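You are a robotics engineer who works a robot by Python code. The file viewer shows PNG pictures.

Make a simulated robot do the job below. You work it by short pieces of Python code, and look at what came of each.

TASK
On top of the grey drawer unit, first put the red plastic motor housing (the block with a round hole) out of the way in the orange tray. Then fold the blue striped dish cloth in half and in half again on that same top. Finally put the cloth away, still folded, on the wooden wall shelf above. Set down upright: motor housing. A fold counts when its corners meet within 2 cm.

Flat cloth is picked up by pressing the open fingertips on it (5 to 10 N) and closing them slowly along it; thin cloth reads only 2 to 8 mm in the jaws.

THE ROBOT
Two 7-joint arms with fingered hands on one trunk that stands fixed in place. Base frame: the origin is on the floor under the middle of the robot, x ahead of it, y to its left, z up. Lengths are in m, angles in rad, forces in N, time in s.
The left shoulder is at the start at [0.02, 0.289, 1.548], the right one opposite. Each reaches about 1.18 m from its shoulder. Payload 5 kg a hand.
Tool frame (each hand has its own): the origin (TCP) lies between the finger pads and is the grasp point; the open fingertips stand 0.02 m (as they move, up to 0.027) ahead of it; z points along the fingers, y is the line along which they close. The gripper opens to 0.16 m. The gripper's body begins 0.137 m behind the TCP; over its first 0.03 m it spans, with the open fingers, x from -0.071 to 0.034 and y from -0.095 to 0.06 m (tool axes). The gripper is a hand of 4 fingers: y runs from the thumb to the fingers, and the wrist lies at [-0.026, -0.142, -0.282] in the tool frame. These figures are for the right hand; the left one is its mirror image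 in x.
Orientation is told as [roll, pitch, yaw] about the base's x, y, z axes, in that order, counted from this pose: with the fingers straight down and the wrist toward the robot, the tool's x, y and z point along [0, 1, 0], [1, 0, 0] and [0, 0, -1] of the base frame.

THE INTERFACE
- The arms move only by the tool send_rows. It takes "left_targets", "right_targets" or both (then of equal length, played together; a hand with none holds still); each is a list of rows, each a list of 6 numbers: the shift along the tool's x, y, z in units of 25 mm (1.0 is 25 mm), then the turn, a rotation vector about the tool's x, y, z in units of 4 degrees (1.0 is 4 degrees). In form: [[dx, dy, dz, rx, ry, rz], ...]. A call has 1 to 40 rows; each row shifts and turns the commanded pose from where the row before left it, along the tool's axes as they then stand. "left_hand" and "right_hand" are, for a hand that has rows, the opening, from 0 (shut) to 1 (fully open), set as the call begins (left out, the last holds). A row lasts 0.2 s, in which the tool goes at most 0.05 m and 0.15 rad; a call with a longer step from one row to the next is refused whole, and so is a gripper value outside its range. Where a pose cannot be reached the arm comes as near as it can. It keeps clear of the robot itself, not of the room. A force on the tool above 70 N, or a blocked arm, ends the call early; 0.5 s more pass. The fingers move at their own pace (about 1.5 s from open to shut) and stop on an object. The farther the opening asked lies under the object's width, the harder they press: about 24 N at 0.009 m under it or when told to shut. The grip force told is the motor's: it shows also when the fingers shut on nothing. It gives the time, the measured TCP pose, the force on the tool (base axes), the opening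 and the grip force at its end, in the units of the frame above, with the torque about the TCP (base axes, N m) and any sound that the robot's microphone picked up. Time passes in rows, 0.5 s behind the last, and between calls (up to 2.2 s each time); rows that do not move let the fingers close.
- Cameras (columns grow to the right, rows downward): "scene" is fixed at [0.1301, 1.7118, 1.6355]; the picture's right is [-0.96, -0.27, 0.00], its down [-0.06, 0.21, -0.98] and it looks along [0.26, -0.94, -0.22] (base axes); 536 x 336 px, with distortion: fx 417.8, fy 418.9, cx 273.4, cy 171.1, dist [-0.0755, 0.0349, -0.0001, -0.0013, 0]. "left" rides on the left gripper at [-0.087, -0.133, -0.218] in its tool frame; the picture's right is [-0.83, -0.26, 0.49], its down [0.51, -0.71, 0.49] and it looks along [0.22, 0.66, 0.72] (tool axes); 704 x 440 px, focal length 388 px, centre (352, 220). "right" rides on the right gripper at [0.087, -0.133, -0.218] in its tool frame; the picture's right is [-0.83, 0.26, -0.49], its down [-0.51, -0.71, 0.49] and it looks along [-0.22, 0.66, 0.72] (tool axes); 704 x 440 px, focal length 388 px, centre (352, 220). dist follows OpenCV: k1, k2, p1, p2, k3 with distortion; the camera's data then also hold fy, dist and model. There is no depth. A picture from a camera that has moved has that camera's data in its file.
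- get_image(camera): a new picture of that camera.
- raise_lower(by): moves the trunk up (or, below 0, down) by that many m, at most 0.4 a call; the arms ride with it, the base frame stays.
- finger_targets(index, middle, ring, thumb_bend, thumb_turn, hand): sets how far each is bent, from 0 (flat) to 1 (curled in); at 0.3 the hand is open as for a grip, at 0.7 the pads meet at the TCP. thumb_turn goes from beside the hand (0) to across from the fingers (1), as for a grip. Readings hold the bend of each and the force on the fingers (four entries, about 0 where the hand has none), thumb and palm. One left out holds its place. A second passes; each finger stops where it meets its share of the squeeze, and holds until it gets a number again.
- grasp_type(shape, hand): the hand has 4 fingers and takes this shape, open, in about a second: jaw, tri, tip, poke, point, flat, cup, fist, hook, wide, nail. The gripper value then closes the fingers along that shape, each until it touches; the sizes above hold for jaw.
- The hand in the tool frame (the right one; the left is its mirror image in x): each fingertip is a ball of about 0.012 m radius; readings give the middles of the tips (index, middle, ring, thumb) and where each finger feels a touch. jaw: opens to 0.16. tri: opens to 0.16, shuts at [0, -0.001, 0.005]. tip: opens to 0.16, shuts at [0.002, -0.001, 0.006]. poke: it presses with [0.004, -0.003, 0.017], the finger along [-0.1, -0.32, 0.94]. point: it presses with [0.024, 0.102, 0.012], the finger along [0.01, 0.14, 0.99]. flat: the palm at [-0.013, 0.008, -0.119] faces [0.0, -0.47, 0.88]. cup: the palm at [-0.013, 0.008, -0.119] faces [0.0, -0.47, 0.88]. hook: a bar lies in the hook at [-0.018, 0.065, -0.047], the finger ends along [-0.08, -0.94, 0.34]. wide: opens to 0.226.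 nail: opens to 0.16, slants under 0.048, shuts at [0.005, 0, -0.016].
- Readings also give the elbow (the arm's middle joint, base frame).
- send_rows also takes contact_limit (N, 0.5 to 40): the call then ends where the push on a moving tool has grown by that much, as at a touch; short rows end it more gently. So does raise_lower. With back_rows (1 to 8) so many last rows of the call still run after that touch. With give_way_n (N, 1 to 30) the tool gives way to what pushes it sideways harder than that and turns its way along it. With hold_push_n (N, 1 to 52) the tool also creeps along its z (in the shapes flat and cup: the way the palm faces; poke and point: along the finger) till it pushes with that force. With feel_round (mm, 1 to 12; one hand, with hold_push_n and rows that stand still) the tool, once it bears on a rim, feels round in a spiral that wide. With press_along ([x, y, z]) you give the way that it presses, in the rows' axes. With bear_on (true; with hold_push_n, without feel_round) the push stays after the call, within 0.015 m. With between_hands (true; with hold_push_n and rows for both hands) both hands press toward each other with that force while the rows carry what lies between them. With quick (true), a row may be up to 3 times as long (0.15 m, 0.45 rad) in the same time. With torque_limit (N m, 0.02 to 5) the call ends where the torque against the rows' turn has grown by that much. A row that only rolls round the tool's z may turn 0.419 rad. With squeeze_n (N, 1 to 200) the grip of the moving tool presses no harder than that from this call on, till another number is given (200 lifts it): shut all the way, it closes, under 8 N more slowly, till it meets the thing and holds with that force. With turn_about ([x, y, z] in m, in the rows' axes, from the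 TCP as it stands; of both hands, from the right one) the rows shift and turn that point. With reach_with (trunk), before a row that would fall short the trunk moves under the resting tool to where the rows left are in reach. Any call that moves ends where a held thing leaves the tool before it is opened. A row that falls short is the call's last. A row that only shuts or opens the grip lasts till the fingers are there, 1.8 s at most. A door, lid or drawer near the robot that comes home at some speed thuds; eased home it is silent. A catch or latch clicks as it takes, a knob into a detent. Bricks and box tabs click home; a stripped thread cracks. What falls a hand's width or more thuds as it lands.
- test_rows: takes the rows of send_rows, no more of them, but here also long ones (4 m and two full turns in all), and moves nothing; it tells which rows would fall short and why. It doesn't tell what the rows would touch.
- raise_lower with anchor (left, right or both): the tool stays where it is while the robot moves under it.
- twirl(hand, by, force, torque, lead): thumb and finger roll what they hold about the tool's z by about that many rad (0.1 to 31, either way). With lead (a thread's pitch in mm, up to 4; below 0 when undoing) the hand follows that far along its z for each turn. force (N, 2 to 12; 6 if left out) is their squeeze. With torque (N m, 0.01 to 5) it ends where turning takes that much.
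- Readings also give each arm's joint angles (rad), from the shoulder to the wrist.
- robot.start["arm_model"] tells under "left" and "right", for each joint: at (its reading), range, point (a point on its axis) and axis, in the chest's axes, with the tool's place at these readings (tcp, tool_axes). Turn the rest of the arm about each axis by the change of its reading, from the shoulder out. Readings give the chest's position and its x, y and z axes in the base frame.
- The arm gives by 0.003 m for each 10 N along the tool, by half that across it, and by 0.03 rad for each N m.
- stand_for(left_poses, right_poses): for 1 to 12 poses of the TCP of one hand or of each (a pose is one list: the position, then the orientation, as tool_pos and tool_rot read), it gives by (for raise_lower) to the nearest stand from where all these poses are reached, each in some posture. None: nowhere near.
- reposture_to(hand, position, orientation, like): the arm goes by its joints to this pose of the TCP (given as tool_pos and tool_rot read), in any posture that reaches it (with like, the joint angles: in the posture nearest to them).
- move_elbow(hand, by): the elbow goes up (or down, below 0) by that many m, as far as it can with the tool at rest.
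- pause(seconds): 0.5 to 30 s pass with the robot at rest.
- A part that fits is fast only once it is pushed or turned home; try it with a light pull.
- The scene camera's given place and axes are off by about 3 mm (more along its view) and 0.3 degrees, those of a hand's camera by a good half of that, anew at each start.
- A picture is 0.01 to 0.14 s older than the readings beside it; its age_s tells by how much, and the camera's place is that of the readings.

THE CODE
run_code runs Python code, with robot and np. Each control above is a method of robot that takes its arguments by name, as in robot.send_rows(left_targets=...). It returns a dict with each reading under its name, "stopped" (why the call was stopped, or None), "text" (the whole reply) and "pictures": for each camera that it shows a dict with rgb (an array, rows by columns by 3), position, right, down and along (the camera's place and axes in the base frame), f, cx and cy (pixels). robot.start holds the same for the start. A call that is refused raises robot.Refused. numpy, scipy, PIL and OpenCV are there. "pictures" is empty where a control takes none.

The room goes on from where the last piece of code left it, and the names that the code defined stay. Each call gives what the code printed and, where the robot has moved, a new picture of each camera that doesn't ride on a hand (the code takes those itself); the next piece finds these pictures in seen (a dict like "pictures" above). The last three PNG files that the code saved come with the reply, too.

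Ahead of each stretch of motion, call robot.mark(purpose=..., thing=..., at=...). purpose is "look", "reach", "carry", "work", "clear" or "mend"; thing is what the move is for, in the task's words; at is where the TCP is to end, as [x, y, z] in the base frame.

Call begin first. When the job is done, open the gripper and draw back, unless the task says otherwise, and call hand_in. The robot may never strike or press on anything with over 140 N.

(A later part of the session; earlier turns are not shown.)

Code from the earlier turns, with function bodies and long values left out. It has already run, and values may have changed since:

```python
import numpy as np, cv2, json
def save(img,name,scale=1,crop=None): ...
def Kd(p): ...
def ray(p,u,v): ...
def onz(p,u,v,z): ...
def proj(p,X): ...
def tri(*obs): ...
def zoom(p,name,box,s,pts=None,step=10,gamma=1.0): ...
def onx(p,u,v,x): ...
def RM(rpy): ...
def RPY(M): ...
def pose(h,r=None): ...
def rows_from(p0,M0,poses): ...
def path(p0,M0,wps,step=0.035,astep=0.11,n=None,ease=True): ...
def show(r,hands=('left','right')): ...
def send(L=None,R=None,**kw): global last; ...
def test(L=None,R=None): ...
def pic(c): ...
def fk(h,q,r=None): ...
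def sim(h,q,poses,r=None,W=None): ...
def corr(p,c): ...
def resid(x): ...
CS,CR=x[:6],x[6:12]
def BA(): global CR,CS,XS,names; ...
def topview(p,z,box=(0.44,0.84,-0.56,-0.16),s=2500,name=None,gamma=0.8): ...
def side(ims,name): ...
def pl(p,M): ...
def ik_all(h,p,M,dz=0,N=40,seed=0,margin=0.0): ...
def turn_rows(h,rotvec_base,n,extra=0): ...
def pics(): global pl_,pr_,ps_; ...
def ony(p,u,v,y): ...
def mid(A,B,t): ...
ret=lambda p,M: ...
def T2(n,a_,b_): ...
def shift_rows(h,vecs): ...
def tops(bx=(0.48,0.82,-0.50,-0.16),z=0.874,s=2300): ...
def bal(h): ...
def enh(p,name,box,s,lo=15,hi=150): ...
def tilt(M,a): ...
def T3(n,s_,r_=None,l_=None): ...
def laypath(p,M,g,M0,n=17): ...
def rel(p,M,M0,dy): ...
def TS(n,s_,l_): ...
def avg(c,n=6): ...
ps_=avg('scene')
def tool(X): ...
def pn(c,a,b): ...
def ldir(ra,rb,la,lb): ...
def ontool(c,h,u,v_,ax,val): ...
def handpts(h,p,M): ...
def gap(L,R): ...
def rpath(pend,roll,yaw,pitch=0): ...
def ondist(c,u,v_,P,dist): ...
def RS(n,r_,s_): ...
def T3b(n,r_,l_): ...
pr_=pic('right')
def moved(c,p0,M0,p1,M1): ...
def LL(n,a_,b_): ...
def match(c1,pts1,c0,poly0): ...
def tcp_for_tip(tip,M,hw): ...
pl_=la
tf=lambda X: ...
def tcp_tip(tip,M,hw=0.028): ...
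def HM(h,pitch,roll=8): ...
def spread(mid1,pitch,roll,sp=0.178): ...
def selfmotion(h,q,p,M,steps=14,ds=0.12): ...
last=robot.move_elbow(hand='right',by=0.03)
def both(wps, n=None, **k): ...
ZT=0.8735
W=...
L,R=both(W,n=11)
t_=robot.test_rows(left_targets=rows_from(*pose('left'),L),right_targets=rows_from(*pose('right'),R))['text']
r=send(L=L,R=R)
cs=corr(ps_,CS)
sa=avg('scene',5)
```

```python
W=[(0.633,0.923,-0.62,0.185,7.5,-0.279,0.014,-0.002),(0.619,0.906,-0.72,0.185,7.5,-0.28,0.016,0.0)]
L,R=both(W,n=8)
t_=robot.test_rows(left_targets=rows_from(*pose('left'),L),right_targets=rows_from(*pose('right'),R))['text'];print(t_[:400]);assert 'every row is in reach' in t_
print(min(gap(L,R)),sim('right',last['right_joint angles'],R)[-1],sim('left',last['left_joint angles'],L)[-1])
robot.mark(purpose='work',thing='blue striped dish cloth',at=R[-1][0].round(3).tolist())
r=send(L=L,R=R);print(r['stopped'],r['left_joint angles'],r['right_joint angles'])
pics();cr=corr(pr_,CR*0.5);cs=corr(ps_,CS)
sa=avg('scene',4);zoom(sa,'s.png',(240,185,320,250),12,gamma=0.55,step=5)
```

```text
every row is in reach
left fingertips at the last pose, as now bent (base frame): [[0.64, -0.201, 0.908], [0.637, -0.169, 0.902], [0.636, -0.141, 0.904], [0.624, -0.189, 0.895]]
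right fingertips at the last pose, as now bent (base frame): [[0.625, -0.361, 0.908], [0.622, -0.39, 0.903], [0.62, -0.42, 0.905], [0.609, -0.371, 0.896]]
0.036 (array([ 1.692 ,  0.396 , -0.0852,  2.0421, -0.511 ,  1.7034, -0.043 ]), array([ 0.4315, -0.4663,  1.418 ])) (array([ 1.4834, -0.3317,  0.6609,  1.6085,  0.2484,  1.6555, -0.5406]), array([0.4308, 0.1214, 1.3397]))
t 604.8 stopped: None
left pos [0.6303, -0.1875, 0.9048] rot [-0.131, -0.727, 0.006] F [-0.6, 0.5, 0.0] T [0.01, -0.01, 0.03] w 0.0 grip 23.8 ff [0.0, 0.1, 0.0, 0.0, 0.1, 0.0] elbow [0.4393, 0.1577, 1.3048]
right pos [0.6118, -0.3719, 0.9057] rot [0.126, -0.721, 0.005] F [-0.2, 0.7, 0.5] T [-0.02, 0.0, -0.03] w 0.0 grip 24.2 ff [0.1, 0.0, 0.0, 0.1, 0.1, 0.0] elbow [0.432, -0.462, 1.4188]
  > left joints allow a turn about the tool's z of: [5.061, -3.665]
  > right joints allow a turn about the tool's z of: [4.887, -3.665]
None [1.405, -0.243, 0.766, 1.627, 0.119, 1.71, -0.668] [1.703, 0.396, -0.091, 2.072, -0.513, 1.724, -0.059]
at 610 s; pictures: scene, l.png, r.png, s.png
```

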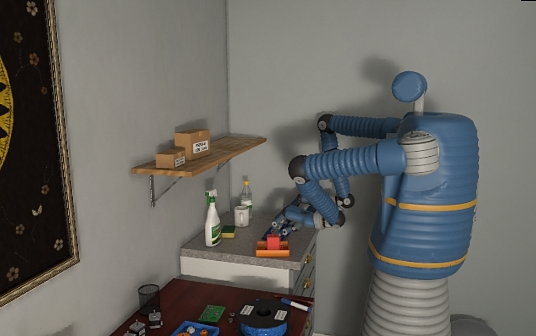

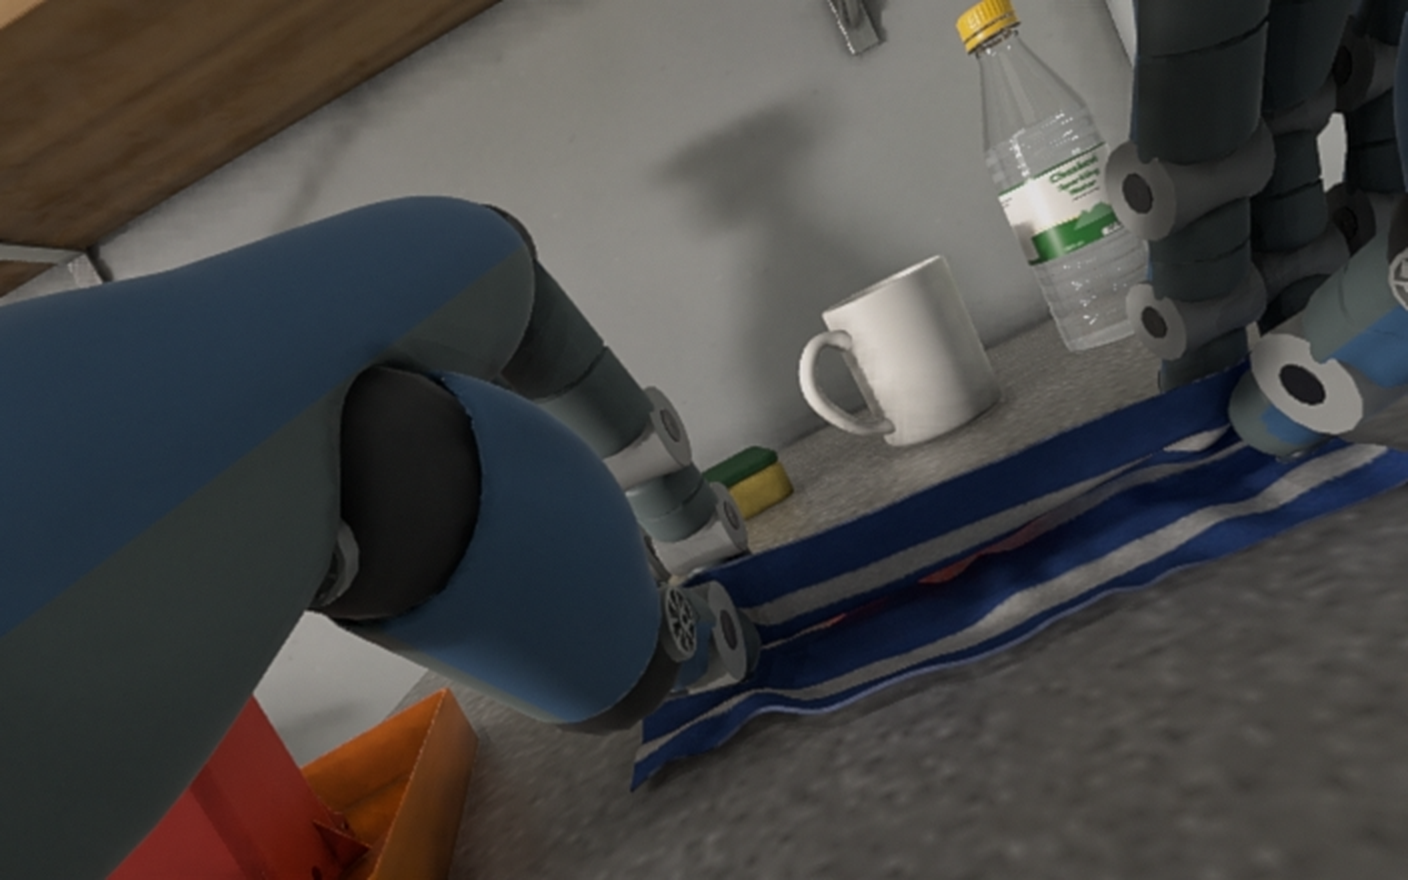

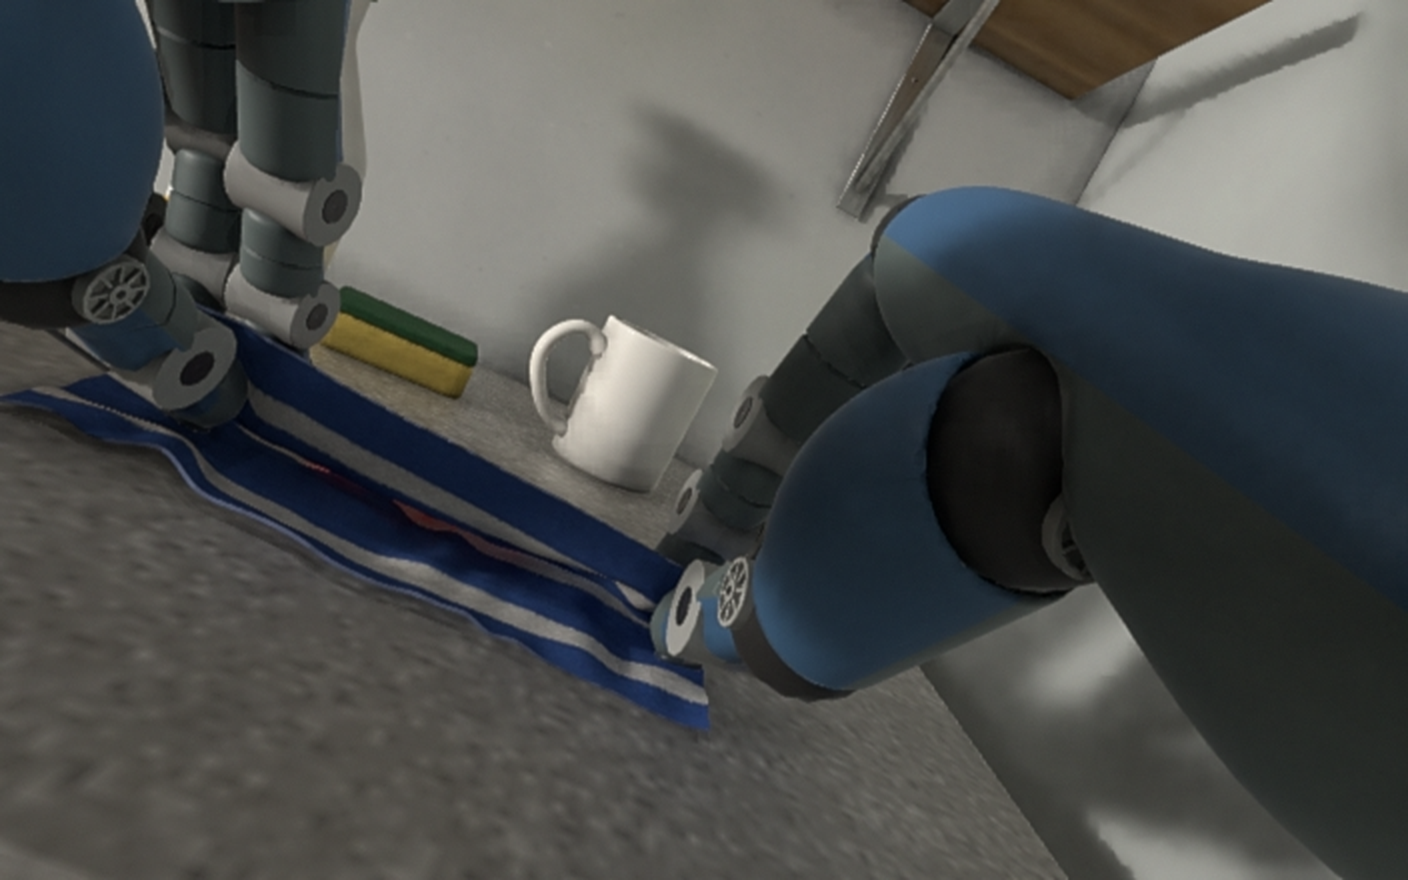

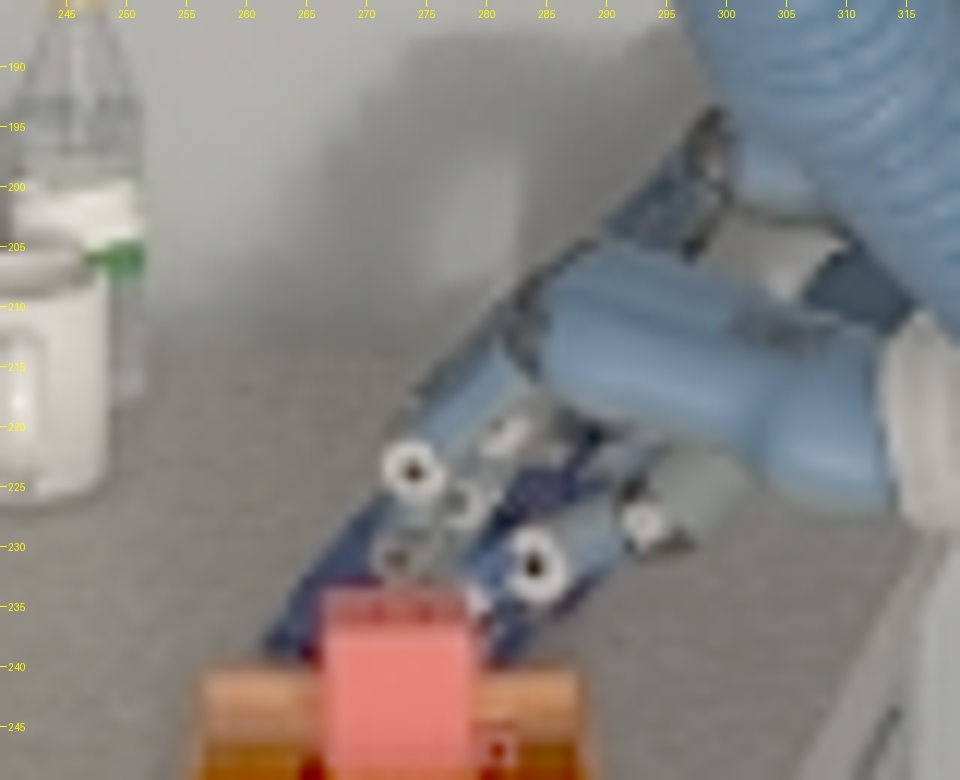

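```python
pics();cr=corr(pr_,CR*0.5);cs=corr(ps_,CS)
pL,ML=pose('left');pR,MR=pose('right');print(pL,pR,np.round(RPY(ML),3),np.round(RPY(MR),3))
for z in (0.872,0.875):
    print('R corner',onz(cr,354,365,z).round(4),'L corner',onz(pl_,316,395,z).round(4),onz(cr,1,199,z).round(4))
print(T2('L corner',(0.5,199),(316,395)))
print(pl_['position'],pr_['position'])
print('scene fold left',onz(cs,261.3,238,0.88))
```

```text
[ 0.6303 -0.1875  0.9048] [ 0.6118 -0.3719  0.9057] [-0.131 -0.727  0.006] [ 0.126 -0.721  0.005]
R corner [ 0.5901 -0.3872  0.872 ] L corner [ 0.5943 -0.1524  0.872 ] [ 0.6017 -0.1501  0.872 ]
R corner [ 0.5841 -0.3853  0.875 ] L corner [ 0.5886 -0.155   0.875 ] [ 0.5954 -0.1544  0.875 ]
L corner [ 0.5976 -0.1517  0.872 ] [0.0016, 0.0016]
[ 0.5976 -0.1517  0.872 ]
[ 0.3794 -0.2488  0.9863] [ 0.361  -0.3132  0.9893]
scene fold left [ 0.7024 -0.1395  0.88  ]
at 613 s; pictures: l.png, r.png
```

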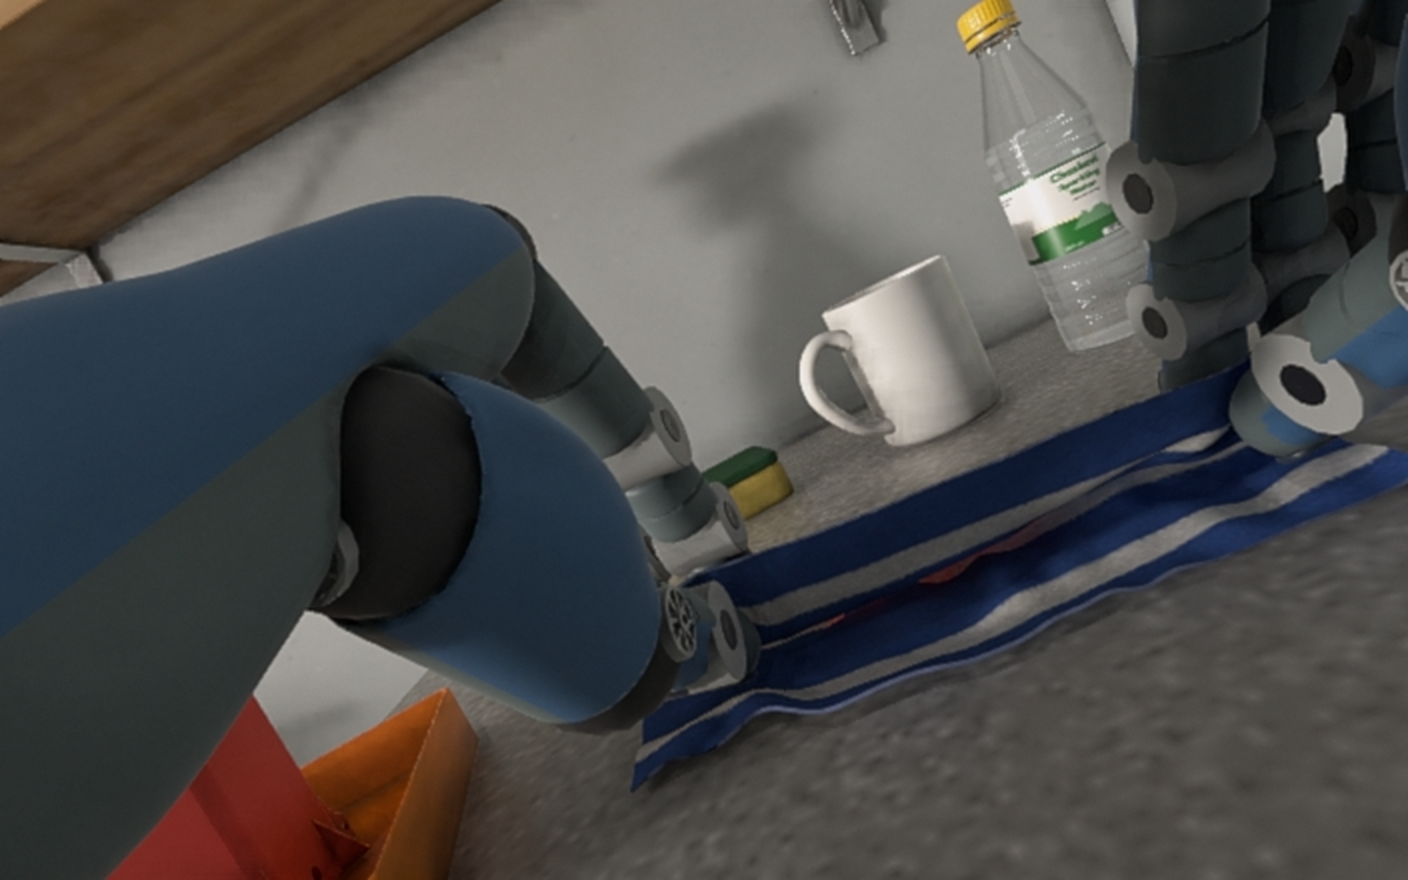

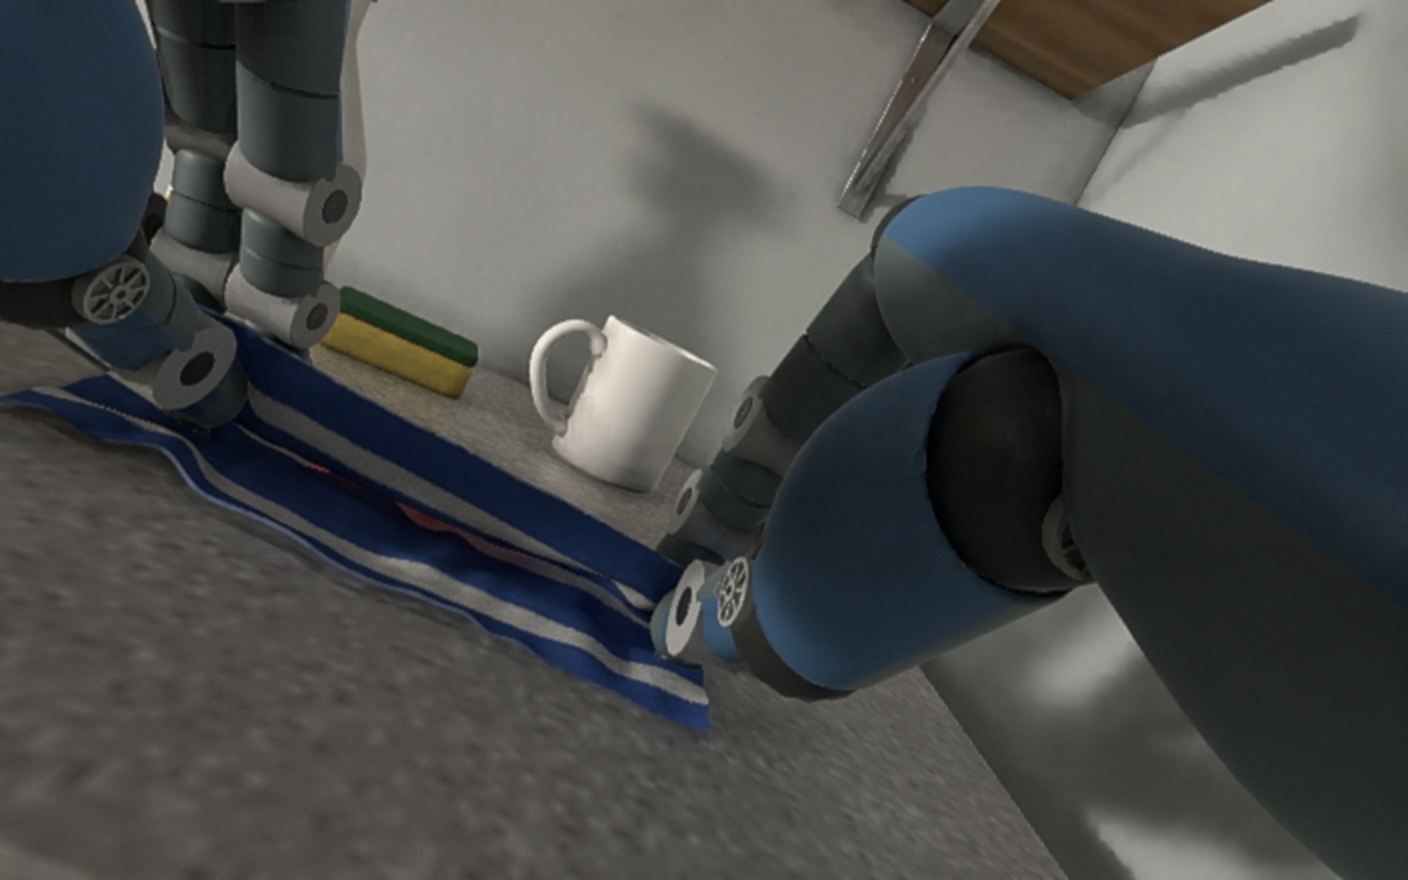

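```python
def rel(h,steps):
    p,M=pose(h);return [(p+np.array(s_),M) for s_ in steps]
base=[(0,0,0.002),(-0.001,0,0.005),(-0.003,0,0.007),(-0.007,0,0.008),(-0.014,0,0.009),(-0.024,0,0.011),(-0.036,0,0.014),(-0.048,0,0.019),(-0.058,0,0.027)]
R=rel('right',base);L=rel('left',[(x-0.004,y,z) for x,y,z in base])
R+=path(*R[-1],[((0.555,-0.38,0.985),HM('right',-0.42,9))],n=6)
L+=path(*L[-1],[((0.565,-0.175,0.985),HM('left',-0.42,9))],n=6)
t_=robot.test_rows(left_targets=rows_from(*pose('left'),L),right_targets=rows_from(*pose('right'),R))['text'];print(t_[:60],min(gap(L,R)));assert 'every row is in reach' in t_
o=sim('right',last['right_joint angles'],R);print(min(e[1] for q,e in o),max(q[3] for q,e in o))
robot.mark(purpose='clear',thing='blue striped dish cloth',at=R[-1][0].round(3).tolist())
r=send(L=L,R=R,left_hand=0.17,right_hand=0.17);print(r['stopped'],r['left_joint angles'],r['right_joint angles'])
pics();cr=corr(pr_,CR*0.5);cs=corr(ps_,CS)
tops(bx=(0.54,0.78,-0.44,-0.10),z=0.876)
```

```text
every row is in reach
left fingertips at the last pose, as n 0.035
-0.47601112873523976 2.3358006642675595
t 620.3 stopped: None
left pos [0.5633, -0.1763, 0.9868] rot [-0.159, -0.414, -0.001] F [0.2, -0.3, -0.9] T [-0.04, -0.02, 0.0] w 0.0275 grip 0.0 ff [0.0, 0.0, 0.0, 0.1, 0.0, 0.0] elbow [0.462, 0.2235, 1.3902]
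right pos [0.5559, -0.3801, 0.9859] rot [0.162, -0.421, 0.0] F [1.0, -1.0, -0.4] T [-0.01, -0.01, -0.01] w 0.028 grip 0.1 ff [0.0, 0.0, 0.1, 0.0, 0.1, 0.1] elbow [0.3856, -0.4648, 1.5891]
  > left joints allow a turn about the tool's z of: [5.061, -5.411]
  > right joints allow a turn about the tool's z of: [6.283, -4.189]
None [1.585, -0.075, 1.028, 1.963, 0.394, 1.625, -0.785] [2.119, 0.382, -0.288, 2.358, -0.579, 1.347, 0.044]
at 620 s; pictures: scene, l.png, r.png, t.png
```

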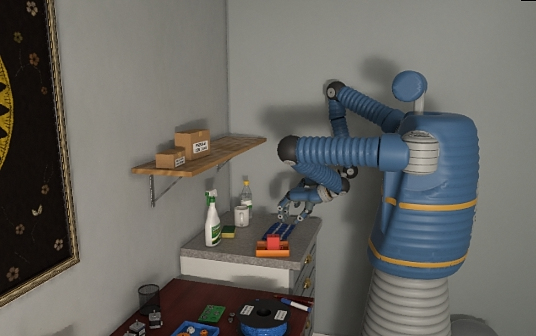

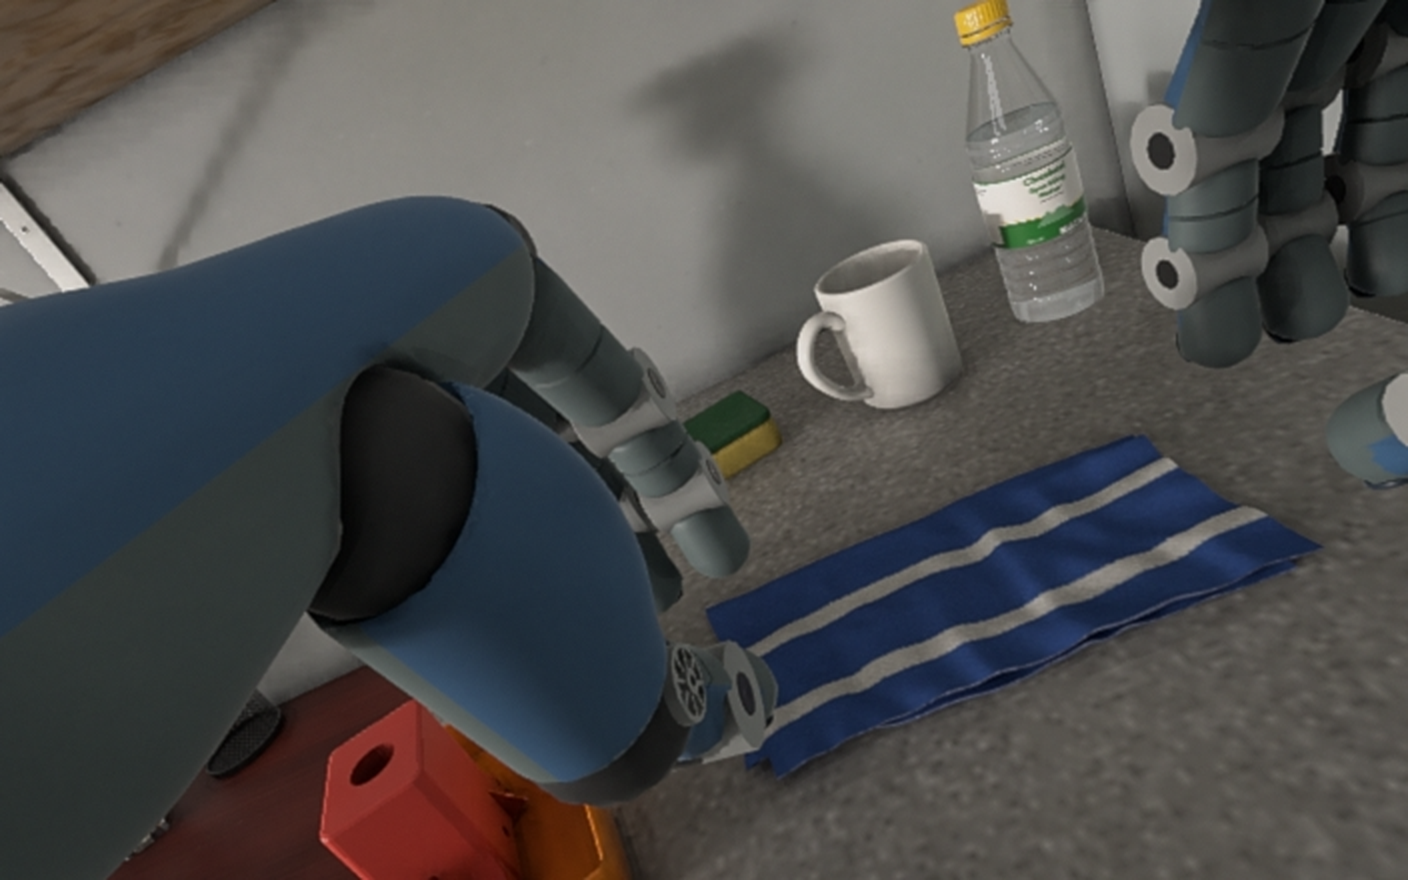

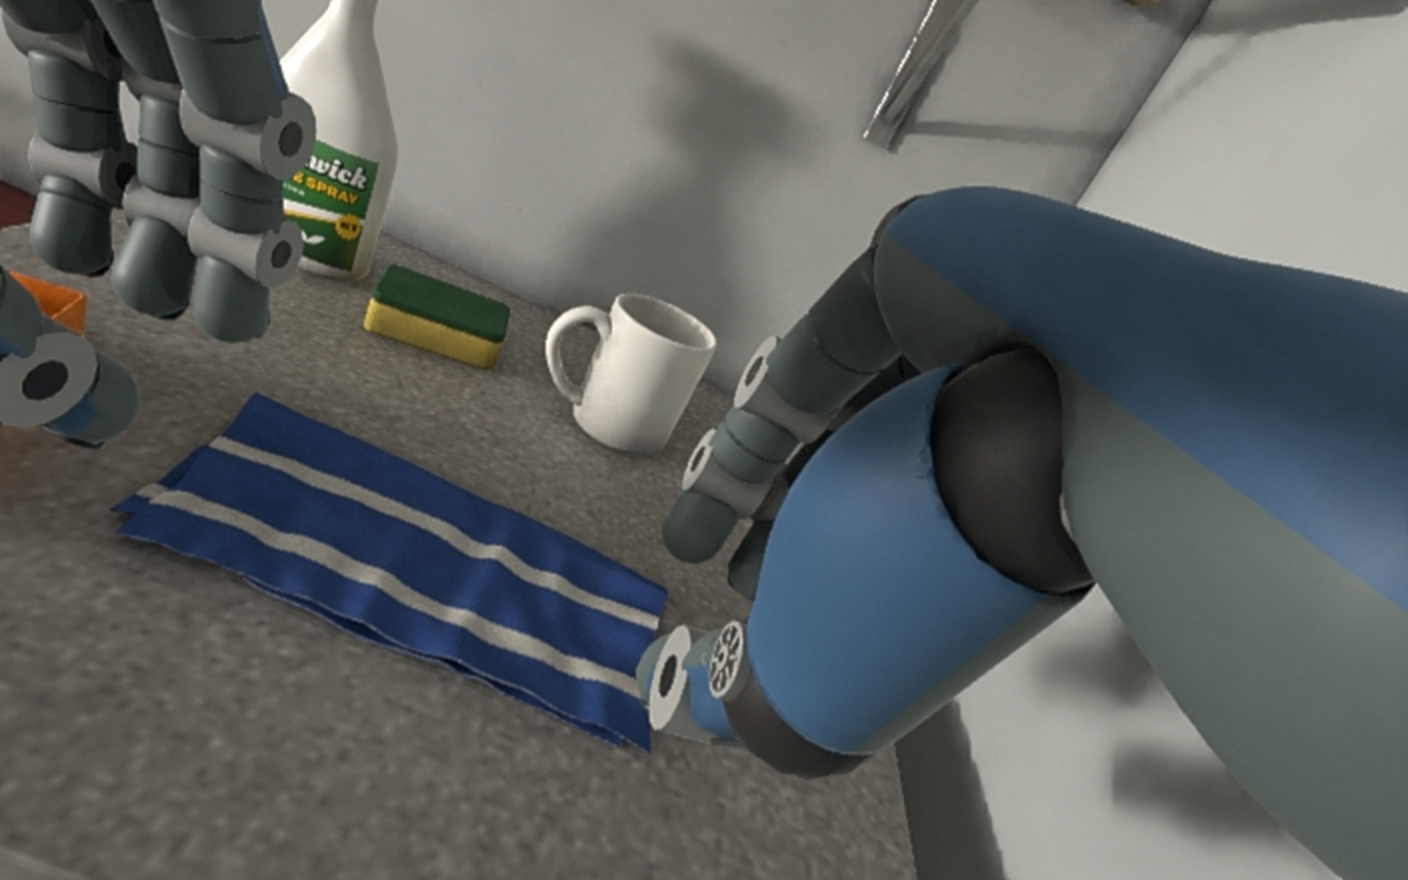

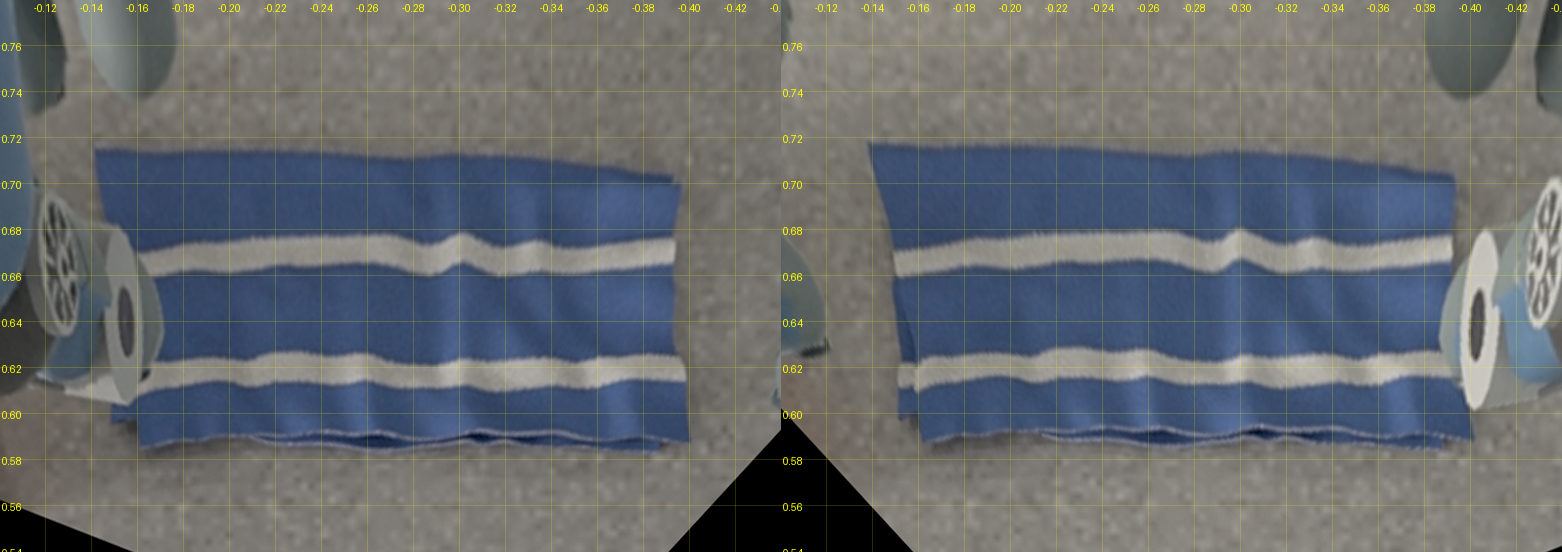

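```python
pl_=avg('left',5);pr_=avg('right',5);cr=corr(pr_,CR*0.5)
zoom(pr_,'a.png',(45,225,145,305),12,gamma=0.55,step=5)
zoom(pl_,'b.png',(590,235,680,305),12,gamma=0.55,step=5)
tops(bx=(0.57,0.73,-0.41,-0.13),z=0.874,s=2800)
print('C1',T2('C1',(59,265),(389,388)));print('C2',T2('C2',(55,255),(373,383)));print('C4',T2('C4',(324,375),(661,273)));print('C3',T2('C3',(310,373),(648,283)))
```

```text
C1 [ 0.588  -0.1617  0.8751] [0.0011, 0.0011]
C1 [ 0.588  -0.1617  0.8751]
C2 [ 0.6052 -0.1462  0.8675] [0.0, 0.0]
C2 [ 0.6052 -0.1462  0.8675]
C4 [ 0.5886 -0.4008  0.8756] [0.0005, 0.0005]
C4 [ 0.5886 -0.4008  0.8756]
C3 [ 0.5873 -0.3887  0.8727] [0.0006, 0.0006]
C3 [ 0.5873 -0.3887  0.8727]
at 620 s; pictures: a.png, b.png, t.png
```

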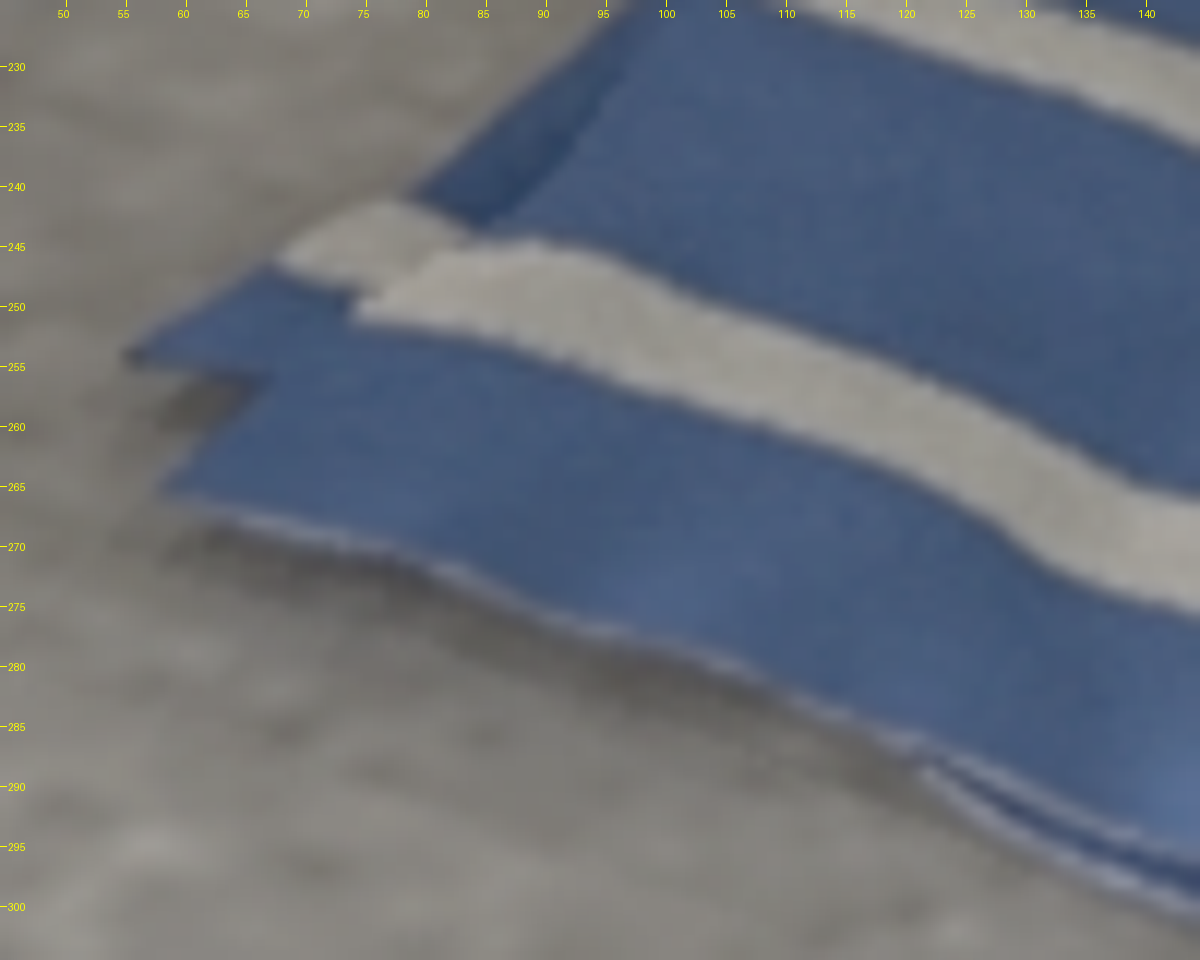

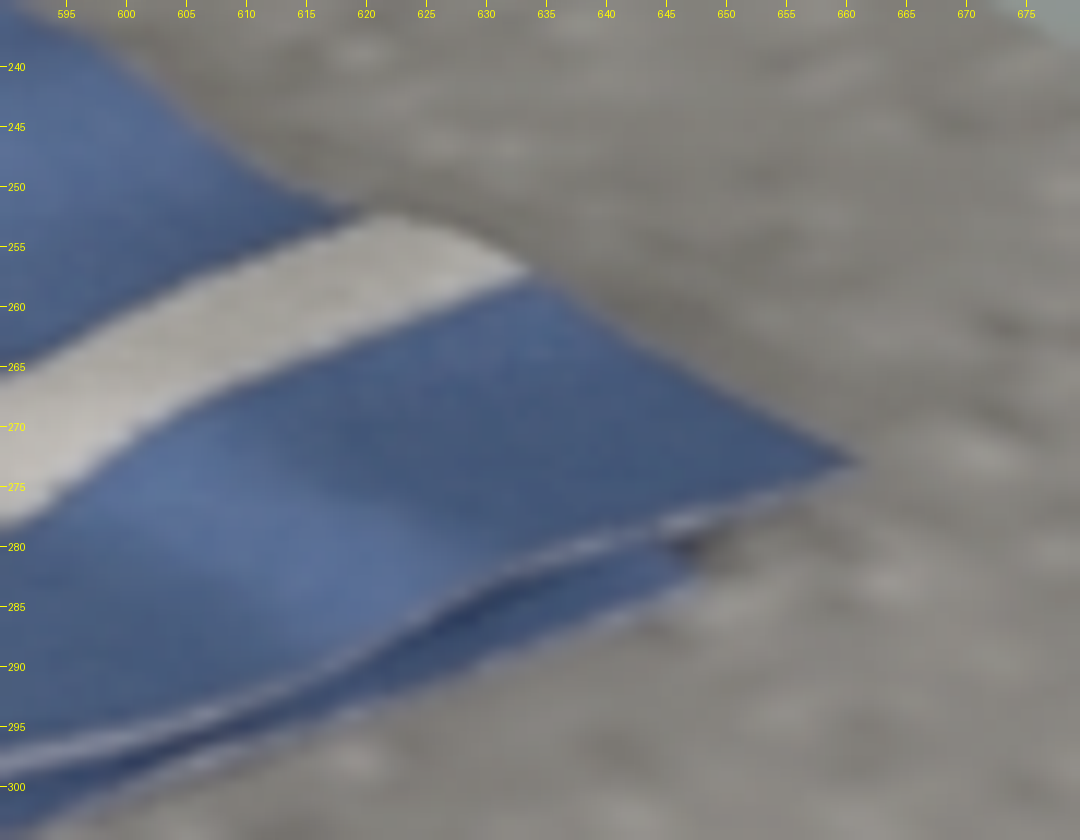

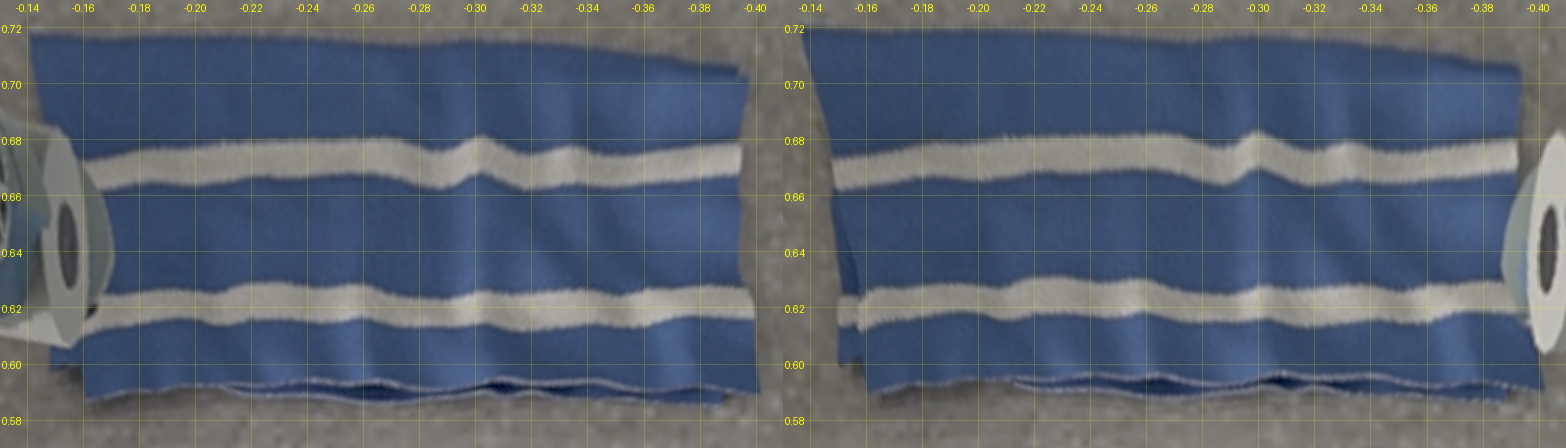

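```python
robot.mark(purpose='work',thing='blue striped dish cloth',at=[0.583,-0.166,0.89])
last=robot.grasp_type(shape='poke',hand='left');print(last['left_fingertips'],last['left_shape'])
pL,ML=pose('left');Mp=HM('left',-0.38,6)
tips=np.array(last['left_fingertips']);print((tips@Mp.T).round(3))
def tcp_ball(c,M,i=0): return np.array(c)-M@np.array(last['left_fingertips'][i])
g=tcp_ball((0.591,-0.168,0.8735+0.012+0.012),Mp);print(g)
L=path(pL,ML,[(g+np.array([-0.003,0,0.03]),Mp),(g,Mp)],step=0.022)
t_=robot.test_rows(left_targets=rows_from(pL,ML,L))['text'];print(t_[:250],gap(L[-1:],[pose('right')]))
print(handpts('left',g,Mp)[np.argsort(handpts('left',g,Mp)[:,2])[:12]].round(3))
```

```text
[[-0.0047, 0.0061, 0.0054], [0.0162, -0.0052, -0.0703], [0.0444, -0.0124, -0.078], [-0.0175, -0.0008, -0.059]] poke
[[ 0.007 -0.005 -0.002]
 [-0.03   0.023  0.061]
 [-0.039  0.052  0.063]
 [-0.023 -0.011  0.056]]
[ 0.5835 -0.1628  0.8998]
every row is in reach
left fingertips at the last pose, as now bent (base frame): [[0.592, -0.168, 0.896], [0.553, -0.139, 0.96], [0.546, -0.109, 0.962], [0.561, -0.174, 0.955]] [0.107]
[[ 0.559 -0.083  0.881]
 [ 0.556 -0.143  0.887]
 [ 0.554 -0.202  0.892]
 [ 0.614 -0.083  0.903]
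 [ 0.612 -0.143  0.909]
 [ 0.61  -0.202  0.915]
 [ 0.491 -0.076  0.929]
 [ 0.489 -0.136  0.935]
 [ 0.487 -0.194  0.94 ]
 [ 0.63  -0.076  0.984]
 [ 0.447 -0.069  0.986]
 [ 0.628 -0.136  0.99 ]]
at 622 s; pictures: scene
```

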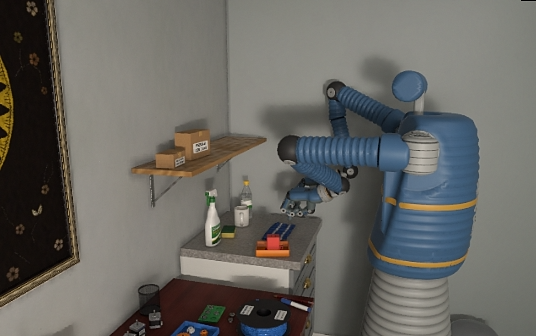

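```python
pics(); cr=corr(pr_,CR*0.5);cs=corr(ps_,CS)
tops(bx=(0.55,0.76,-0.44,-0.10))
print(pose('left'),pose('right'))
print(L[-1], len(L))
import inspect
```

```text
(array([ 0.563 , -0.1763,  0.9872]), array([[ 0.0631,  0.9167,  0.3945],
       [ 0.9878, -0.0009, -0.1558],
       [-0.1424,  0.3995, -0.9056]])) (array([ 0.5557, -0.3802,  0.986 ]), array([[-0.0659,  0.9127,  0.4033],
       [ 0.9869,  0.    ,  0.1613],
       [ 0.1472,  0.4087, -0.9007]]))
(array([ 0.5835, -0.1628,  0.8998]), array([[ 0.0388,  0.9287,  0.3689],
       [ 0.9945, -0.    , -0.1045],
       [-0.0971,  0.3709, -0.9236]])) 7
at 622 s; pictures: l.png, r.png, t.png
```

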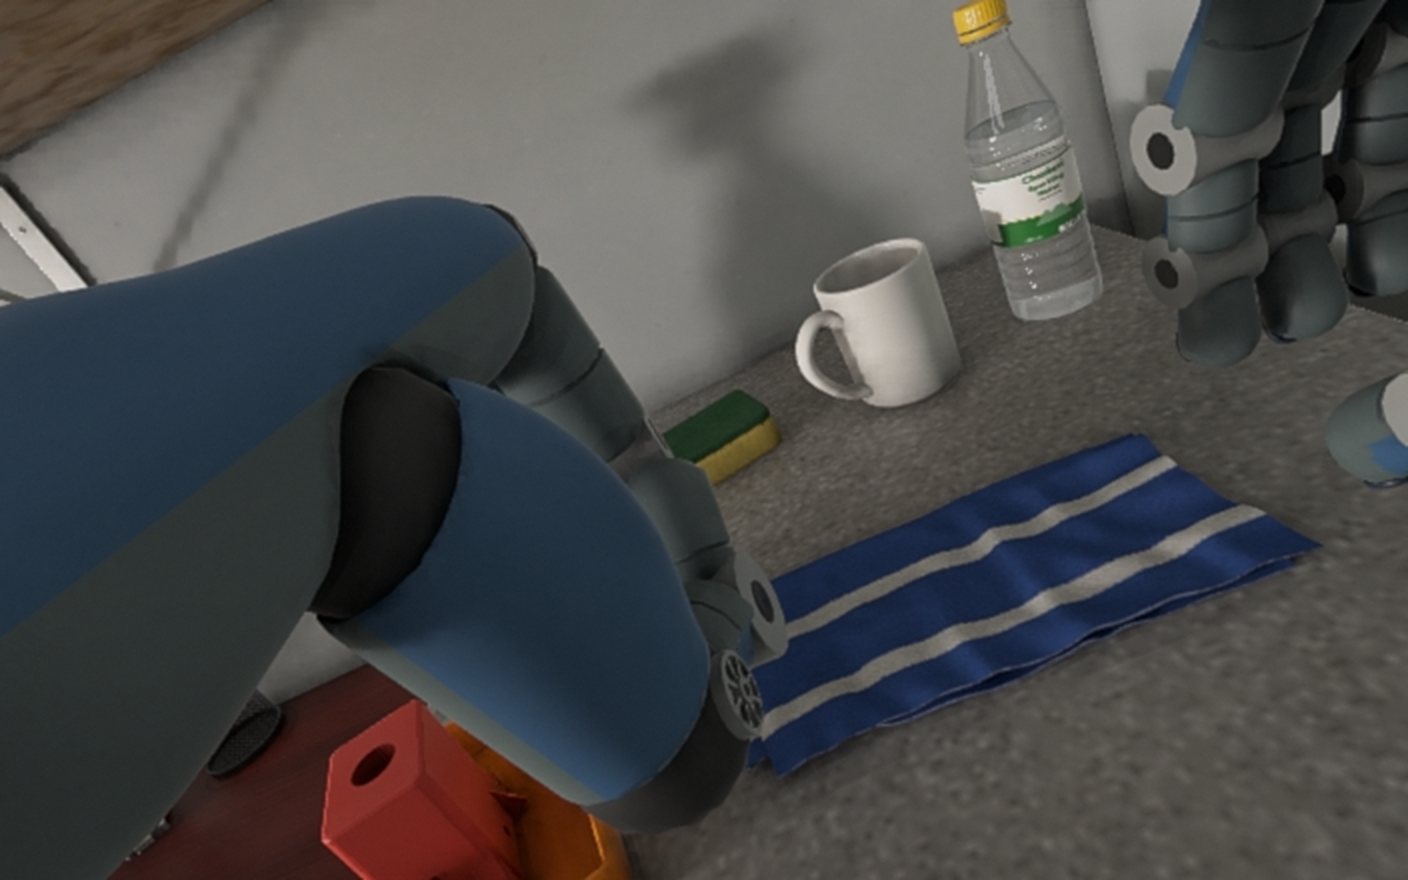

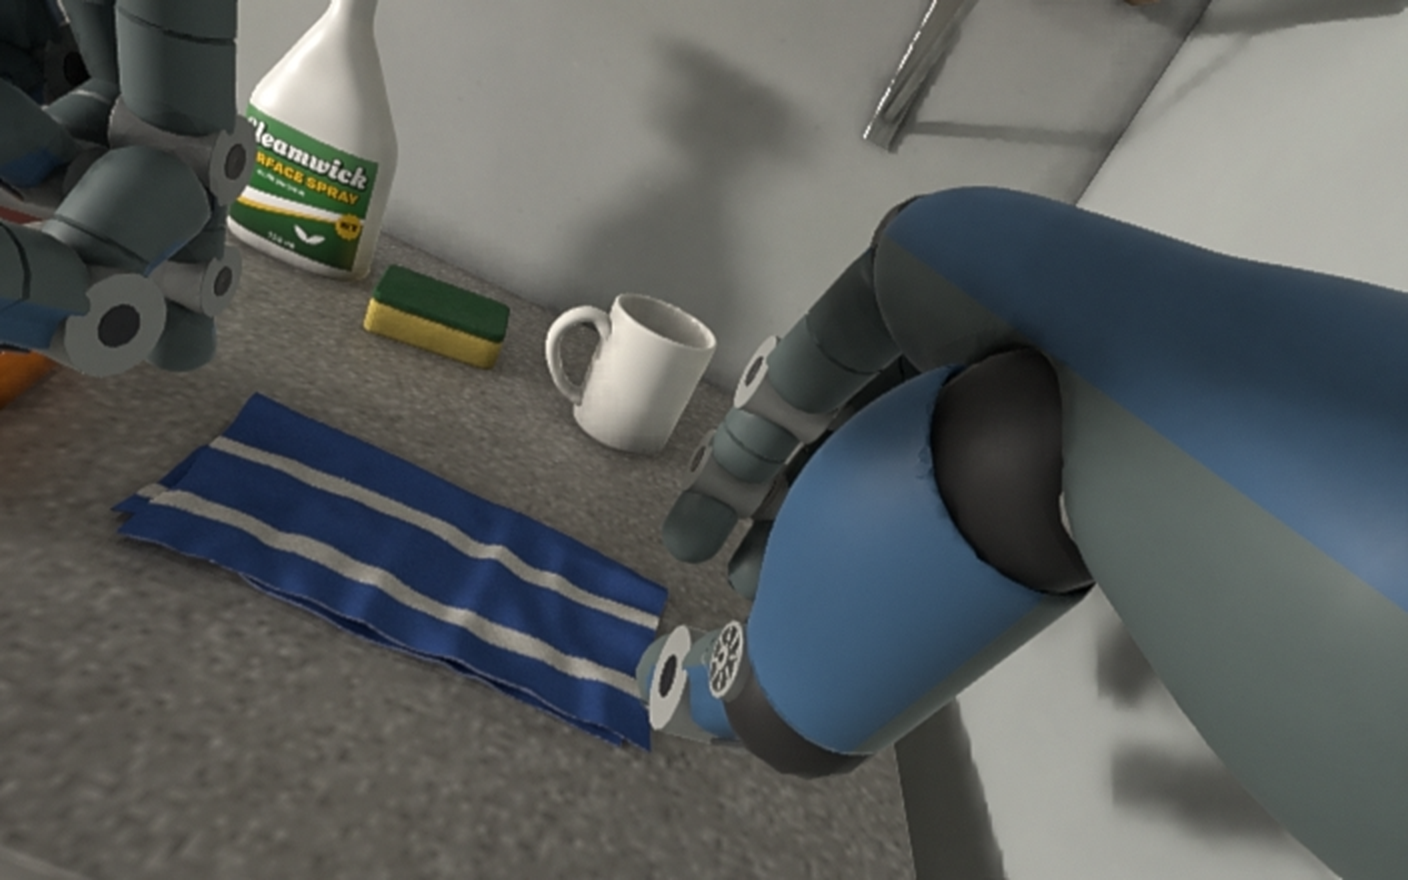

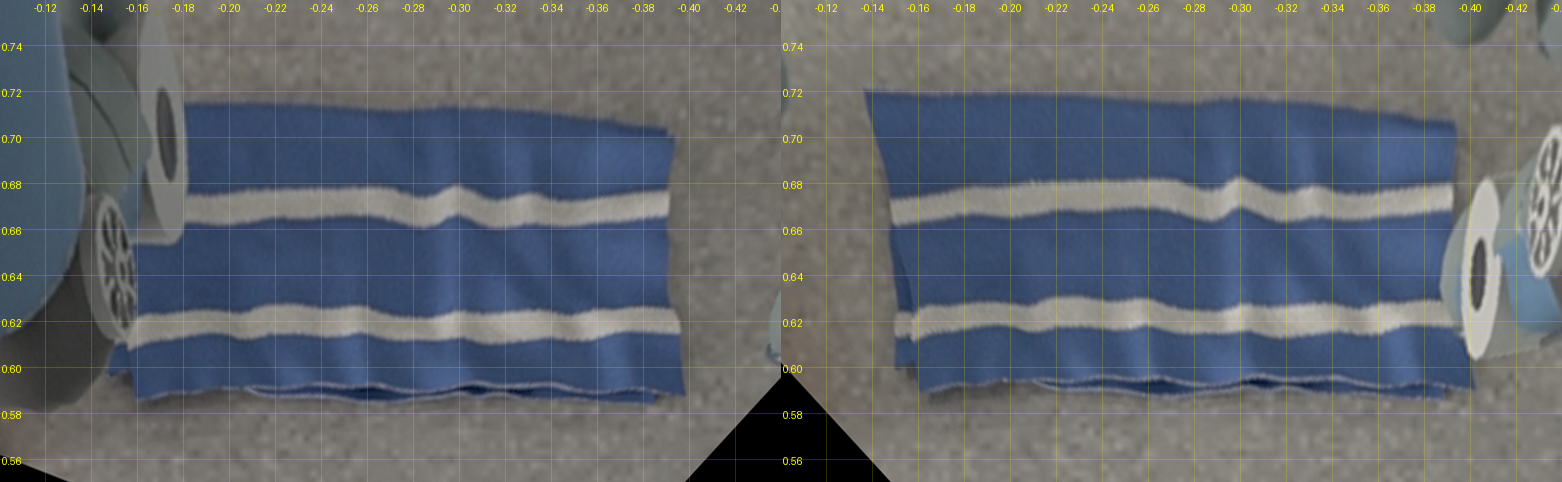

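```python
robot.mark(purpose='work',thing='blue striped dish cloth',at=[0.5835,-0.1628,0.888])
r=send(L=L)
print(r['stopped'],r['left_fingertips'])
pics(); cr=corr(pr_,CR*0.5);cs=corr(ps_,CS)
p,M=pose('left');print(p+M@np.array(r['left_fingertips'][0]))
zoom(pr_,'z.png',(20,180,180,300),8,gamma=0.7)
```

```text
t 623.9 stopped: None
left pos [0.5856, -0.1626, 0.8982] rot [-0.107, -0.386, 0.0] F [0.0, -0.3, 0.0] T [-0.01, -0.01, -0.01] w 0.0001 grip 0.0 ff [0.0, 0.0, 0.1, 0.0, 0.0, 0.1] elbow [0.4601, 0.2186, 1.336]
  > left joints allow a turn about the tool's z of: [4.887, -5.061]
None [[-0.0052, 0.001, 0.006], [0.0161, -0.0061, -0.0731], [0.0448, -0.0119, -0.0875], [-0.0101, -0.0053, -0.0648]]
[ 0.5886 -0.1684  0.8936]
at 624 s; pictures: scene, l.png, r.png, z.png
```

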